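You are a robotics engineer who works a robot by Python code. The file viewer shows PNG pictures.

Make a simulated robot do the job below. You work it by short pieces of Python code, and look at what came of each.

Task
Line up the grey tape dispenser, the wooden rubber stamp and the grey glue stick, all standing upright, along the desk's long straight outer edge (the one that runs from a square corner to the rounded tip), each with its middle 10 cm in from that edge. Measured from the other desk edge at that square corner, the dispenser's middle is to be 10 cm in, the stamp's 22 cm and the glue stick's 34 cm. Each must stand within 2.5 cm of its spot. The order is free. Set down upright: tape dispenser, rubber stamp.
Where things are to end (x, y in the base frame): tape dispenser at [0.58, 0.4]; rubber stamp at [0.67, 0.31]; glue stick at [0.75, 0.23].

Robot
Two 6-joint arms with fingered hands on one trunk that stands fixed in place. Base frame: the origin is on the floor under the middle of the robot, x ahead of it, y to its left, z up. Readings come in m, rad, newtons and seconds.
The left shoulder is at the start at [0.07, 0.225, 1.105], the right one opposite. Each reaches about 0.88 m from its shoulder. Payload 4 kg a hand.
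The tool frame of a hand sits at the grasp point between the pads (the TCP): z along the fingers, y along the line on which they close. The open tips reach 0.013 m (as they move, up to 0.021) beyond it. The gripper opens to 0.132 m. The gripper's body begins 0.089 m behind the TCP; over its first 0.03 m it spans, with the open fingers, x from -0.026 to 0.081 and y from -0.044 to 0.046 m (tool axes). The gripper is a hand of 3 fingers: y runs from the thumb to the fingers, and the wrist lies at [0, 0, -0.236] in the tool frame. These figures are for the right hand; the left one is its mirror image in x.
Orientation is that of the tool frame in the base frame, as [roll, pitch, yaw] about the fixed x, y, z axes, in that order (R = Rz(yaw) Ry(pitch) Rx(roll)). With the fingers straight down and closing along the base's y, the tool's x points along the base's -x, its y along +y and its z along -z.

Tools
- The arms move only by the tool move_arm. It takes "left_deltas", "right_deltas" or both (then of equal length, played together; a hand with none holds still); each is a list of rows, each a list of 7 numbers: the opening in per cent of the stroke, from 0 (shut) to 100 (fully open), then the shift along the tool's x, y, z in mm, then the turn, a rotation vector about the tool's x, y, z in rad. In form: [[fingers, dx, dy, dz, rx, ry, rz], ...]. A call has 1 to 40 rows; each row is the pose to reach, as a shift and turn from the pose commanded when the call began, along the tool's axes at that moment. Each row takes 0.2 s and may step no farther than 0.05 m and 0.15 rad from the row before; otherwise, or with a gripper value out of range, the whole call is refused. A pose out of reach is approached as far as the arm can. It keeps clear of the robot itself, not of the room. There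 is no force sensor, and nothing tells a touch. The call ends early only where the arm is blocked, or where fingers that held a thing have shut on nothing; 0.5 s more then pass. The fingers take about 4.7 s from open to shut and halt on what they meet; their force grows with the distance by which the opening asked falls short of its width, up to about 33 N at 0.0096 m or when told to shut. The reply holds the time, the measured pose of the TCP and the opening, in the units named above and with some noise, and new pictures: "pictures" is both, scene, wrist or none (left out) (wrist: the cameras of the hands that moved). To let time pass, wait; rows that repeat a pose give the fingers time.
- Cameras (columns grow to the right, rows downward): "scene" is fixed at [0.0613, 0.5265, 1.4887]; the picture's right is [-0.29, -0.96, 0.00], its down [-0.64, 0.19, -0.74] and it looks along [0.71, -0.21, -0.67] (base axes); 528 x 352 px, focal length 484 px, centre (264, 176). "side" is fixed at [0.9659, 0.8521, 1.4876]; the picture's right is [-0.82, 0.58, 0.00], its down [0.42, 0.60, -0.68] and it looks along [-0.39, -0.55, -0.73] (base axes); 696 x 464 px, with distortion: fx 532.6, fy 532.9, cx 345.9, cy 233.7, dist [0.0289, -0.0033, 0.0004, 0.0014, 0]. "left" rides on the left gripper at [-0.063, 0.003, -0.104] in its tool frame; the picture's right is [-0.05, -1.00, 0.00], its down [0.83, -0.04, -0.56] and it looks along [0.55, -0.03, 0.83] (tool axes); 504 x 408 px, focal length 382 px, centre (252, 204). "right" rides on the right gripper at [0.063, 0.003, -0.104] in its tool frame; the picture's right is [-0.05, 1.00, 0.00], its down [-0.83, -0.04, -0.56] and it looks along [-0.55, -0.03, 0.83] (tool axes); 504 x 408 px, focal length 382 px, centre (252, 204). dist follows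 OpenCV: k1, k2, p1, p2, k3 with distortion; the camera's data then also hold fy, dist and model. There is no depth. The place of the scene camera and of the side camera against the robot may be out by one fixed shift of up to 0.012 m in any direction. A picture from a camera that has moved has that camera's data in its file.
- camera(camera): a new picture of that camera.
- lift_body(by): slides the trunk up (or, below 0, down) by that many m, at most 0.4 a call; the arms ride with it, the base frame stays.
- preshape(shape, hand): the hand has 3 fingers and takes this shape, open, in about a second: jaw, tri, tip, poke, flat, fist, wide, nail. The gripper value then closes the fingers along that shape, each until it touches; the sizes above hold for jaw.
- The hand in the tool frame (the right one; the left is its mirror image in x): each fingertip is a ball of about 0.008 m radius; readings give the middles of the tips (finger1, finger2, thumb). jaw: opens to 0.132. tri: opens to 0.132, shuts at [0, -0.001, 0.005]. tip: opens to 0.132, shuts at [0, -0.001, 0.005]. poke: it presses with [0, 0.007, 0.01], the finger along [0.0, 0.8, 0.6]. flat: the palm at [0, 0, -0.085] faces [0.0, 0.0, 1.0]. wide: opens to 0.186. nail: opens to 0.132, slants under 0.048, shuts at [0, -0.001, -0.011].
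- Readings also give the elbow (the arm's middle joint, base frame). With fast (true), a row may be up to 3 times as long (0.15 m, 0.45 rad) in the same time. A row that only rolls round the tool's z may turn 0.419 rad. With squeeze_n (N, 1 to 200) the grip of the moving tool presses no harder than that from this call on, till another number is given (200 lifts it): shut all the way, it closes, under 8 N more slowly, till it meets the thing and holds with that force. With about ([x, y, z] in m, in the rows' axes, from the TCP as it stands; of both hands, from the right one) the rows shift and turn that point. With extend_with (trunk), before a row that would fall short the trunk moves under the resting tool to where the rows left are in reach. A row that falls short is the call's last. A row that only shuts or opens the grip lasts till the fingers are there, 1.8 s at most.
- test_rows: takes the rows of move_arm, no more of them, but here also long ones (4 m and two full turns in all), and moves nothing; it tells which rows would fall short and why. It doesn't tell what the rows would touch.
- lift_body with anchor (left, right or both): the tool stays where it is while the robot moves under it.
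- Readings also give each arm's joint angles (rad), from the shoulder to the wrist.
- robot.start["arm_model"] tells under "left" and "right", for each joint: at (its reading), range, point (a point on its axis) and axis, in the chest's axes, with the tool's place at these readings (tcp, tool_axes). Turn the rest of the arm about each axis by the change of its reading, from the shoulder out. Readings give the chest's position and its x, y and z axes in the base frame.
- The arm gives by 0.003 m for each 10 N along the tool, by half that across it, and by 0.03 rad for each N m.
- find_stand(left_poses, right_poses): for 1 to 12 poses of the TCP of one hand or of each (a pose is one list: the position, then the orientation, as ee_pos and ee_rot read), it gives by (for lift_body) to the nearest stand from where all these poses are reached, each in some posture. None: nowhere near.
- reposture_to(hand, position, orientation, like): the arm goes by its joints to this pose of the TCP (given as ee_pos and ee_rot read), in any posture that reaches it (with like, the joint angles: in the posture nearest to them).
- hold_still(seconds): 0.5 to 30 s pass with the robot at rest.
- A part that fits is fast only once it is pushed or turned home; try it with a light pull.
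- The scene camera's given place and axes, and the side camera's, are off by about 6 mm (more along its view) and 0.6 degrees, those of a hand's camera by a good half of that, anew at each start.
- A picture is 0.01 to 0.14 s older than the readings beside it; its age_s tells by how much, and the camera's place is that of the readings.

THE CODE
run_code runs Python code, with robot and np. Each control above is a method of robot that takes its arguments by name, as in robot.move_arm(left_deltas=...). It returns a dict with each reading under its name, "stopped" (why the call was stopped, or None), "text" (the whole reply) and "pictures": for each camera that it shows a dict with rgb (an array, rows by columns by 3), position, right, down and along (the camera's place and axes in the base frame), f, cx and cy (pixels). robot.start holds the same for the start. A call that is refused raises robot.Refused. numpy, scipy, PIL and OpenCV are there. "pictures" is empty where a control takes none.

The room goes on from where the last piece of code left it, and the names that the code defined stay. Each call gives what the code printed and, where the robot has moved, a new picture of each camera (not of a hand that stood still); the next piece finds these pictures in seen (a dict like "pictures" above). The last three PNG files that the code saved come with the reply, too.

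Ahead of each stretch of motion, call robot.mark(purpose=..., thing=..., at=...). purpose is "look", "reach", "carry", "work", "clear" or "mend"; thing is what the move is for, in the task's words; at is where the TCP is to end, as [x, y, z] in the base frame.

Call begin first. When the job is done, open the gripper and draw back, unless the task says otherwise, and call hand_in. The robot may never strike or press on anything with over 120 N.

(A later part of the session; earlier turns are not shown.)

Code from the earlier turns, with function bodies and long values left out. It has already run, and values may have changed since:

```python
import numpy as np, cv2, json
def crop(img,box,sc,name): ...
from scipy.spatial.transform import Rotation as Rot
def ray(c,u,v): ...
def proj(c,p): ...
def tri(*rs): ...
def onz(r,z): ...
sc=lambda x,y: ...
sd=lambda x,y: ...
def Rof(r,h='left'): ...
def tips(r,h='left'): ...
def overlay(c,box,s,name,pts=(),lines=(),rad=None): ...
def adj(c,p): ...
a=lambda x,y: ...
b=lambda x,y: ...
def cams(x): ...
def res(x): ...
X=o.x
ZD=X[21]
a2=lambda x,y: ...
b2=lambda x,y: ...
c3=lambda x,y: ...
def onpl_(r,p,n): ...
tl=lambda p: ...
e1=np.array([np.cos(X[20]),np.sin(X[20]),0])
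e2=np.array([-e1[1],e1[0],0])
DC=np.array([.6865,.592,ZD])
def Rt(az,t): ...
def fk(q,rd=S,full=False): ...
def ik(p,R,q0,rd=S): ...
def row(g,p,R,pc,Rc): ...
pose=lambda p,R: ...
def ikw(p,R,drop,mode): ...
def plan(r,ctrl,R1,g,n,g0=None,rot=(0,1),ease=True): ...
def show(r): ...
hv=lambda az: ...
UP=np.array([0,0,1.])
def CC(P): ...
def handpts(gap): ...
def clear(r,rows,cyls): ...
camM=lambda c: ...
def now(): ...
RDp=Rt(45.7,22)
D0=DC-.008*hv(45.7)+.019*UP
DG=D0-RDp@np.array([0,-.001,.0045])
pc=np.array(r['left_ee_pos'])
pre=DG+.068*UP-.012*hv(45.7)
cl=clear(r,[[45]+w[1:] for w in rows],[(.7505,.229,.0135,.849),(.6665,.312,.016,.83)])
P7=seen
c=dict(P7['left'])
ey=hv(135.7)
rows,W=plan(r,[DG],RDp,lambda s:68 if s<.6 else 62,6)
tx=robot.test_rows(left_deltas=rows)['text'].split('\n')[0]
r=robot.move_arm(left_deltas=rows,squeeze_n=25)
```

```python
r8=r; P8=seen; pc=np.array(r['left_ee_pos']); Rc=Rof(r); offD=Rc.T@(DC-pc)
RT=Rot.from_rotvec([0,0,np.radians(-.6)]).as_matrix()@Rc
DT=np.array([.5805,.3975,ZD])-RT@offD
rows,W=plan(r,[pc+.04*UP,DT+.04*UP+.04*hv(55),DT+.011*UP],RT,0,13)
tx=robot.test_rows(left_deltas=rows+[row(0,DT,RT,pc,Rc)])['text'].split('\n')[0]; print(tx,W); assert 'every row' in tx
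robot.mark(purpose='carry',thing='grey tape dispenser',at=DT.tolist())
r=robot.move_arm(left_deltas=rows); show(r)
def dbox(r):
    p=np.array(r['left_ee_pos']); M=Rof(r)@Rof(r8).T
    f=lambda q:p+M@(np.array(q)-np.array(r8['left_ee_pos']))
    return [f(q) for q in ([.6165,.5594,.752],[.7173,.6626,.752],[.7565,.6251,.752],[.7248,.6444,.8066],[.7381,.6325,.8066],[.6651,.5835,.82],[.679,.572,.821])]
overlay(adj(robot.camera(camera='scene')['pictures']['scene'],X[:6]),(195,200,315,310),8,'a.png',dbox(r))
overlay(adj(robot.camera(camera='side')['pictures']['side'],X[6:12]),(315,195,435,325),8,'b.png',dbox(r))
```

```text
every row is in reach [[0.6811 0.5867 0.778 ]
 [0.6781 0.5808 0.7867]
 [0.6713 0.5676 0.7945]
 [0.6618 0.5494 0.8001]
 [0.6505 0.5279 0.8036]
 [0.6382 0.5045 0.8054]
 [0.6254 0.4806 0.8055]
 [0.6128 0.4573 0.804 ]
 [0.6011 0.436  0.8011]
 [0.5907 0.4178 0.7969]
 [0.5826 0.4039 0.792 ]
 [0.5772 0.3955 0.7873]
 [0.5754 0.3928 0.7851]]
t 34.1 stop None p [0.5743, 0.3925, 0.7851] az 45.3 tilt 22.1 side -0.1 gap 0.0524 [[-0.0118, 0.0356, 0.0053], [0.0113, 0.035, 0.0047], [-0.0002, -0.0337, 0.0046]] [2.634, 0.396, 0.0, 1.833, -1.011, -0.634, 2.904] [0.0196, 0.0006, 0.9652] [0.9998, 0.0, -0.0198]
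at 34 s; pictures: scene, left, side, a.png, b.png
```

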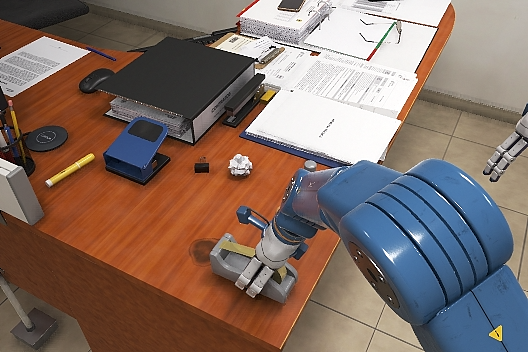

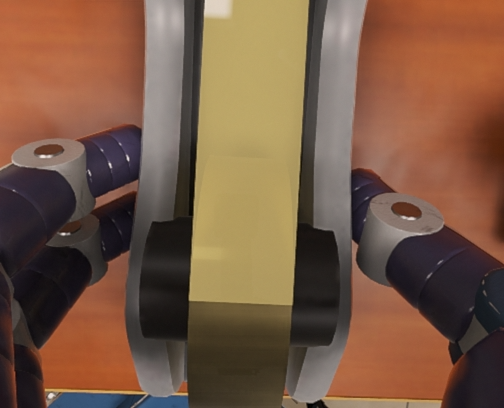

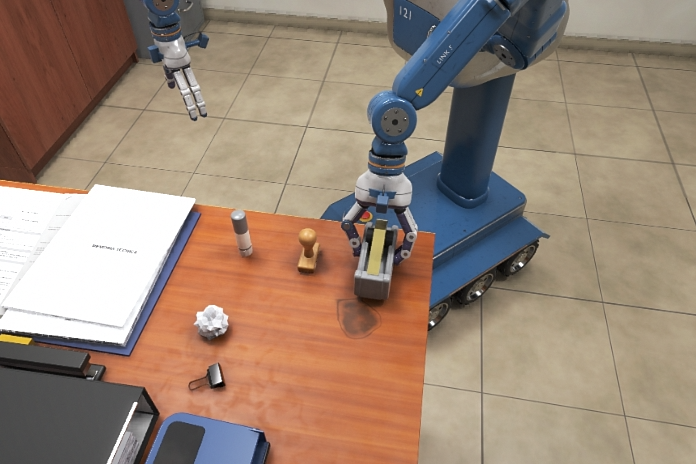

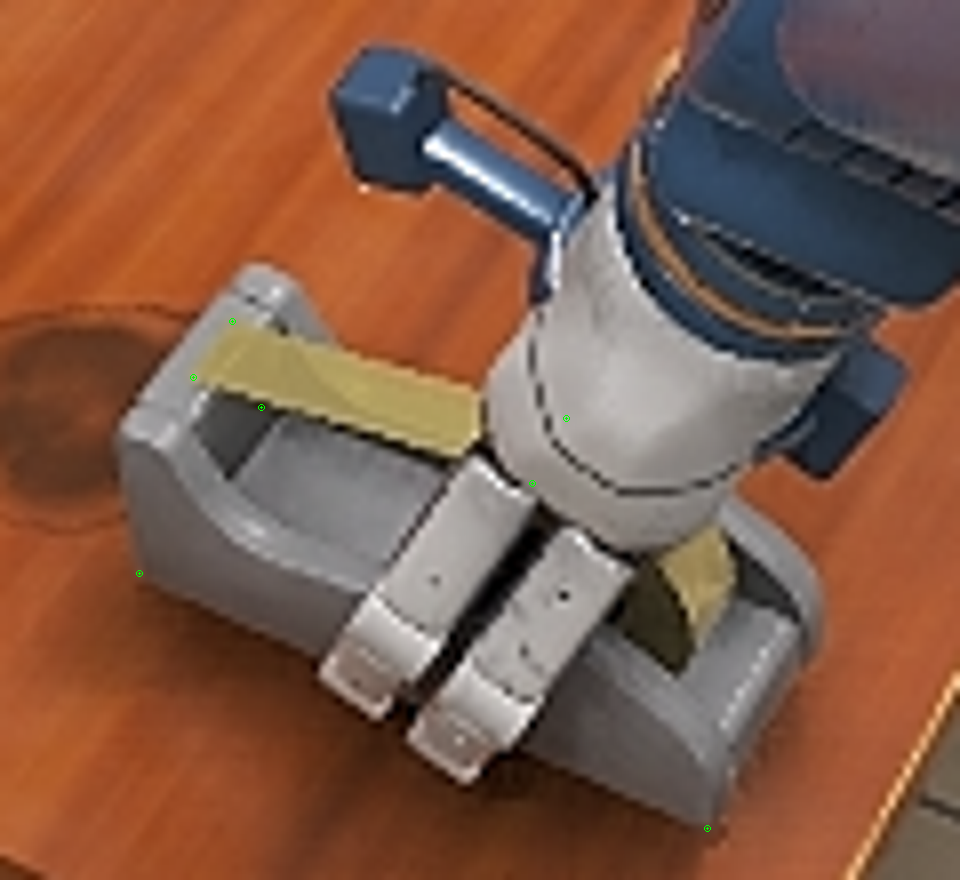

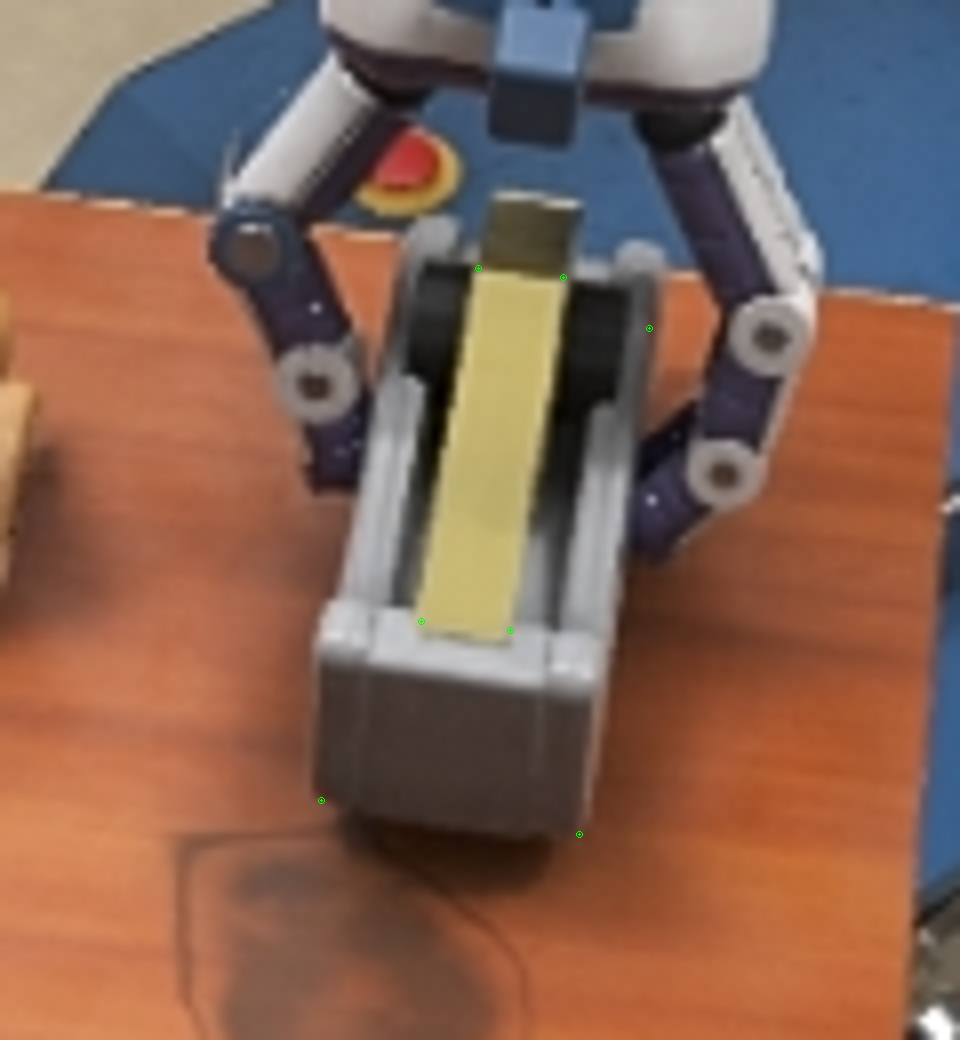

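```python
rows,W=plan(r,[DT],RT,0,4)
r=robot.move_arm(left_deltas=rows); show(r)
assert r['stopped'] is None and abs(r['left_ee_pos'][2]-DT[2])<.003
END=DT+.14*UP-.015*hv(45)
rows,W=plan(r,[DT+.08*UP,END],Rt(45,16),64,8,rot=(.4,1))
tx=robot.test_rows(left_deltas=rows)['text'].split('\n')[0]; print(tx); assert 'every row' in tx
robot.mark(purpose='clear',thing='grey tape dispenser',at=END.tolist())
r=robot.move_arm(left_deltas=[[64,0,0,0,0,0,0]]+rows); show(r)
F={k:adj(robot.camera(camera=k)['pictures'][k],X[i:i+6]) for k,i in (('scene',0),('side',6))}
pts=[[.58,.4,ZD],[.58,.4,.815],[.67,.31,ZD],[.67,.31,.8135],[.75,.23,ZD],[.75,.23,.847]]
overlay(F['side'],(215,190,445,320),5,'b.png',pts)
```

```text
t 35.2 stop None p [0.5767, 0.3927, 0.7753] az 44.7 tilt 22.3 side 0.1 gap 0.0524 [[-0.0118, 0.0356, 0.0053], [0.0113, 0.035, 0.0047], [-0.0002, -0.0337, 0.0046]] [2.606, 0.393, 0.0, 1.833, -1.04, -0.611, 2.927] [0.0196, 0.0005, 0.9653] [0.9998, 0.0, -0.0198]
every row is in reach
t 38.9 stop None p [0.5651, 0.3816, 0.9128] az 44.9 tilt 16.2 side -0.1 gap 0.0829 [[-0.0122, 0.0495, 0.0059], [0.0123, 0.05, 0.0046], [-0.0001, -0.0519, 0.0032]] [2.833, 0.346, 0.0, 1.658, -0.604, -0.977, 2.508] [0.0191, 0.0002, 0.9653] [0.9998, 0.0, -0.0193]
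at 39 s; pictures: scene, left, side, b.png
```

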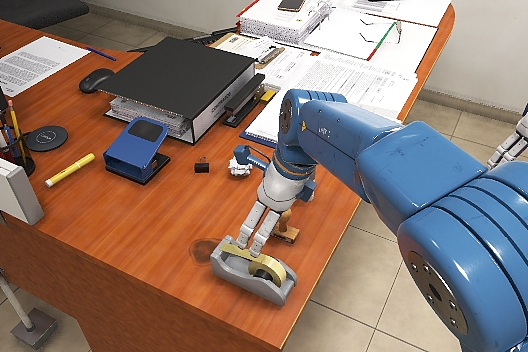

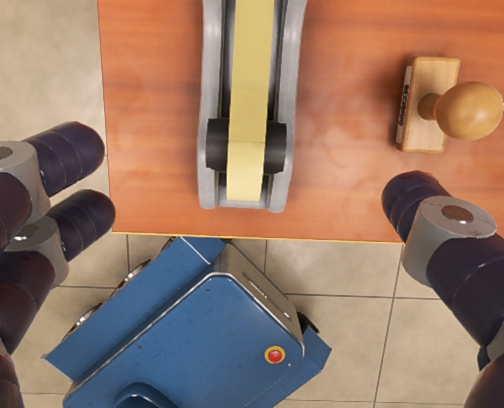

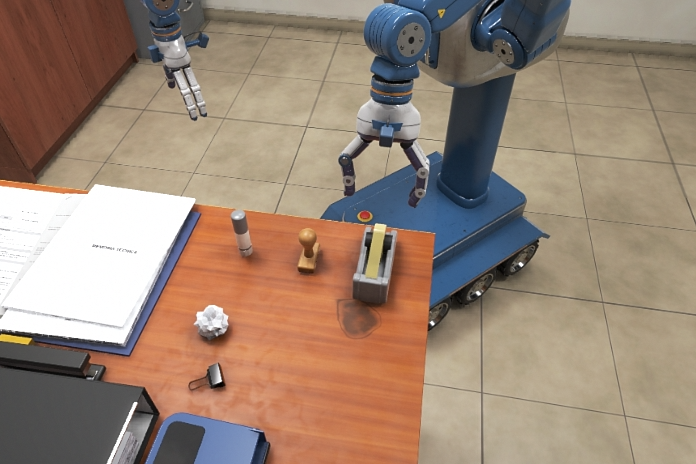

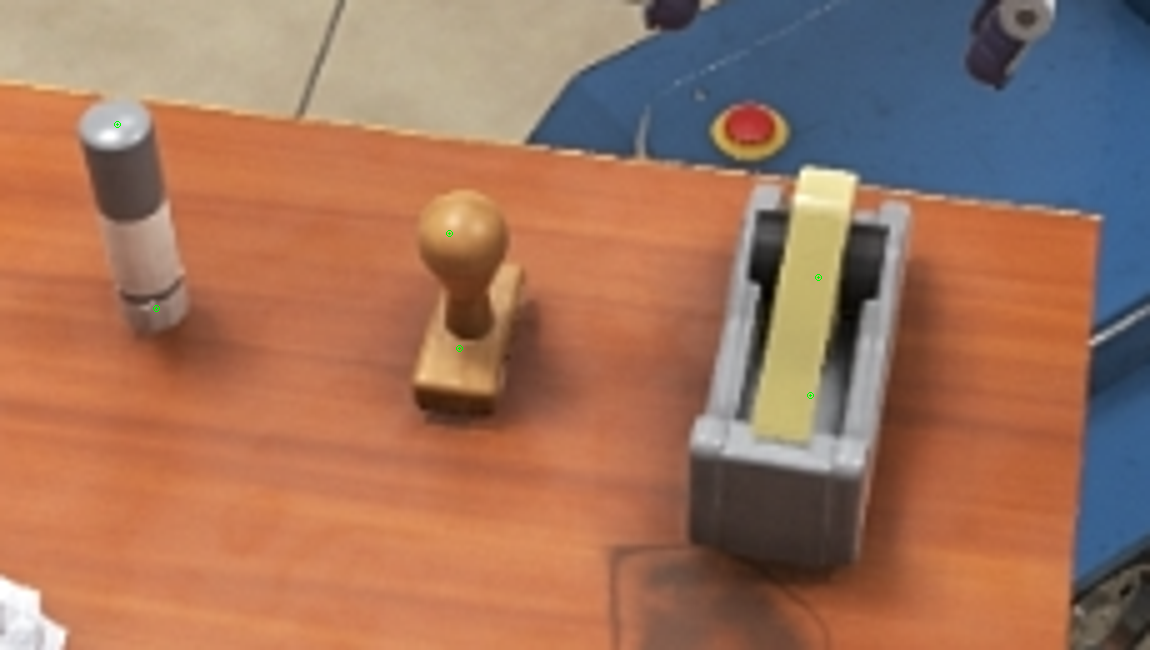

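```python
f=lambda x,y,z:onz(ray(F['side'],215+x/5,190+y/5),z)
corner=f(1102,217,ZD)
for nm,p in (('dispenser',f(783,439,.8066)-.0647*hv(45)),('stamp',f(464,236,.8135)),('glue',f(116,125,.847))):
    print(nm,p[:2],'in from long edge %.3f, from other edge %.3f'%((p-corner)@e2,(p-corner)@e1))
```

```text
dispenser [0.5811 0.3971] in from long edge 0.102, from other edge 0.100
stamp [0.6666 0.3139] in from long edge 0.104, from other edge 0.219
glue [0.7504 0.2298] in from long edge 0.104, from other edge 0.338
at 39 s; pictures: none, as the robot has not moved
```

Request:
hand_in()

```text
Handed in.
```

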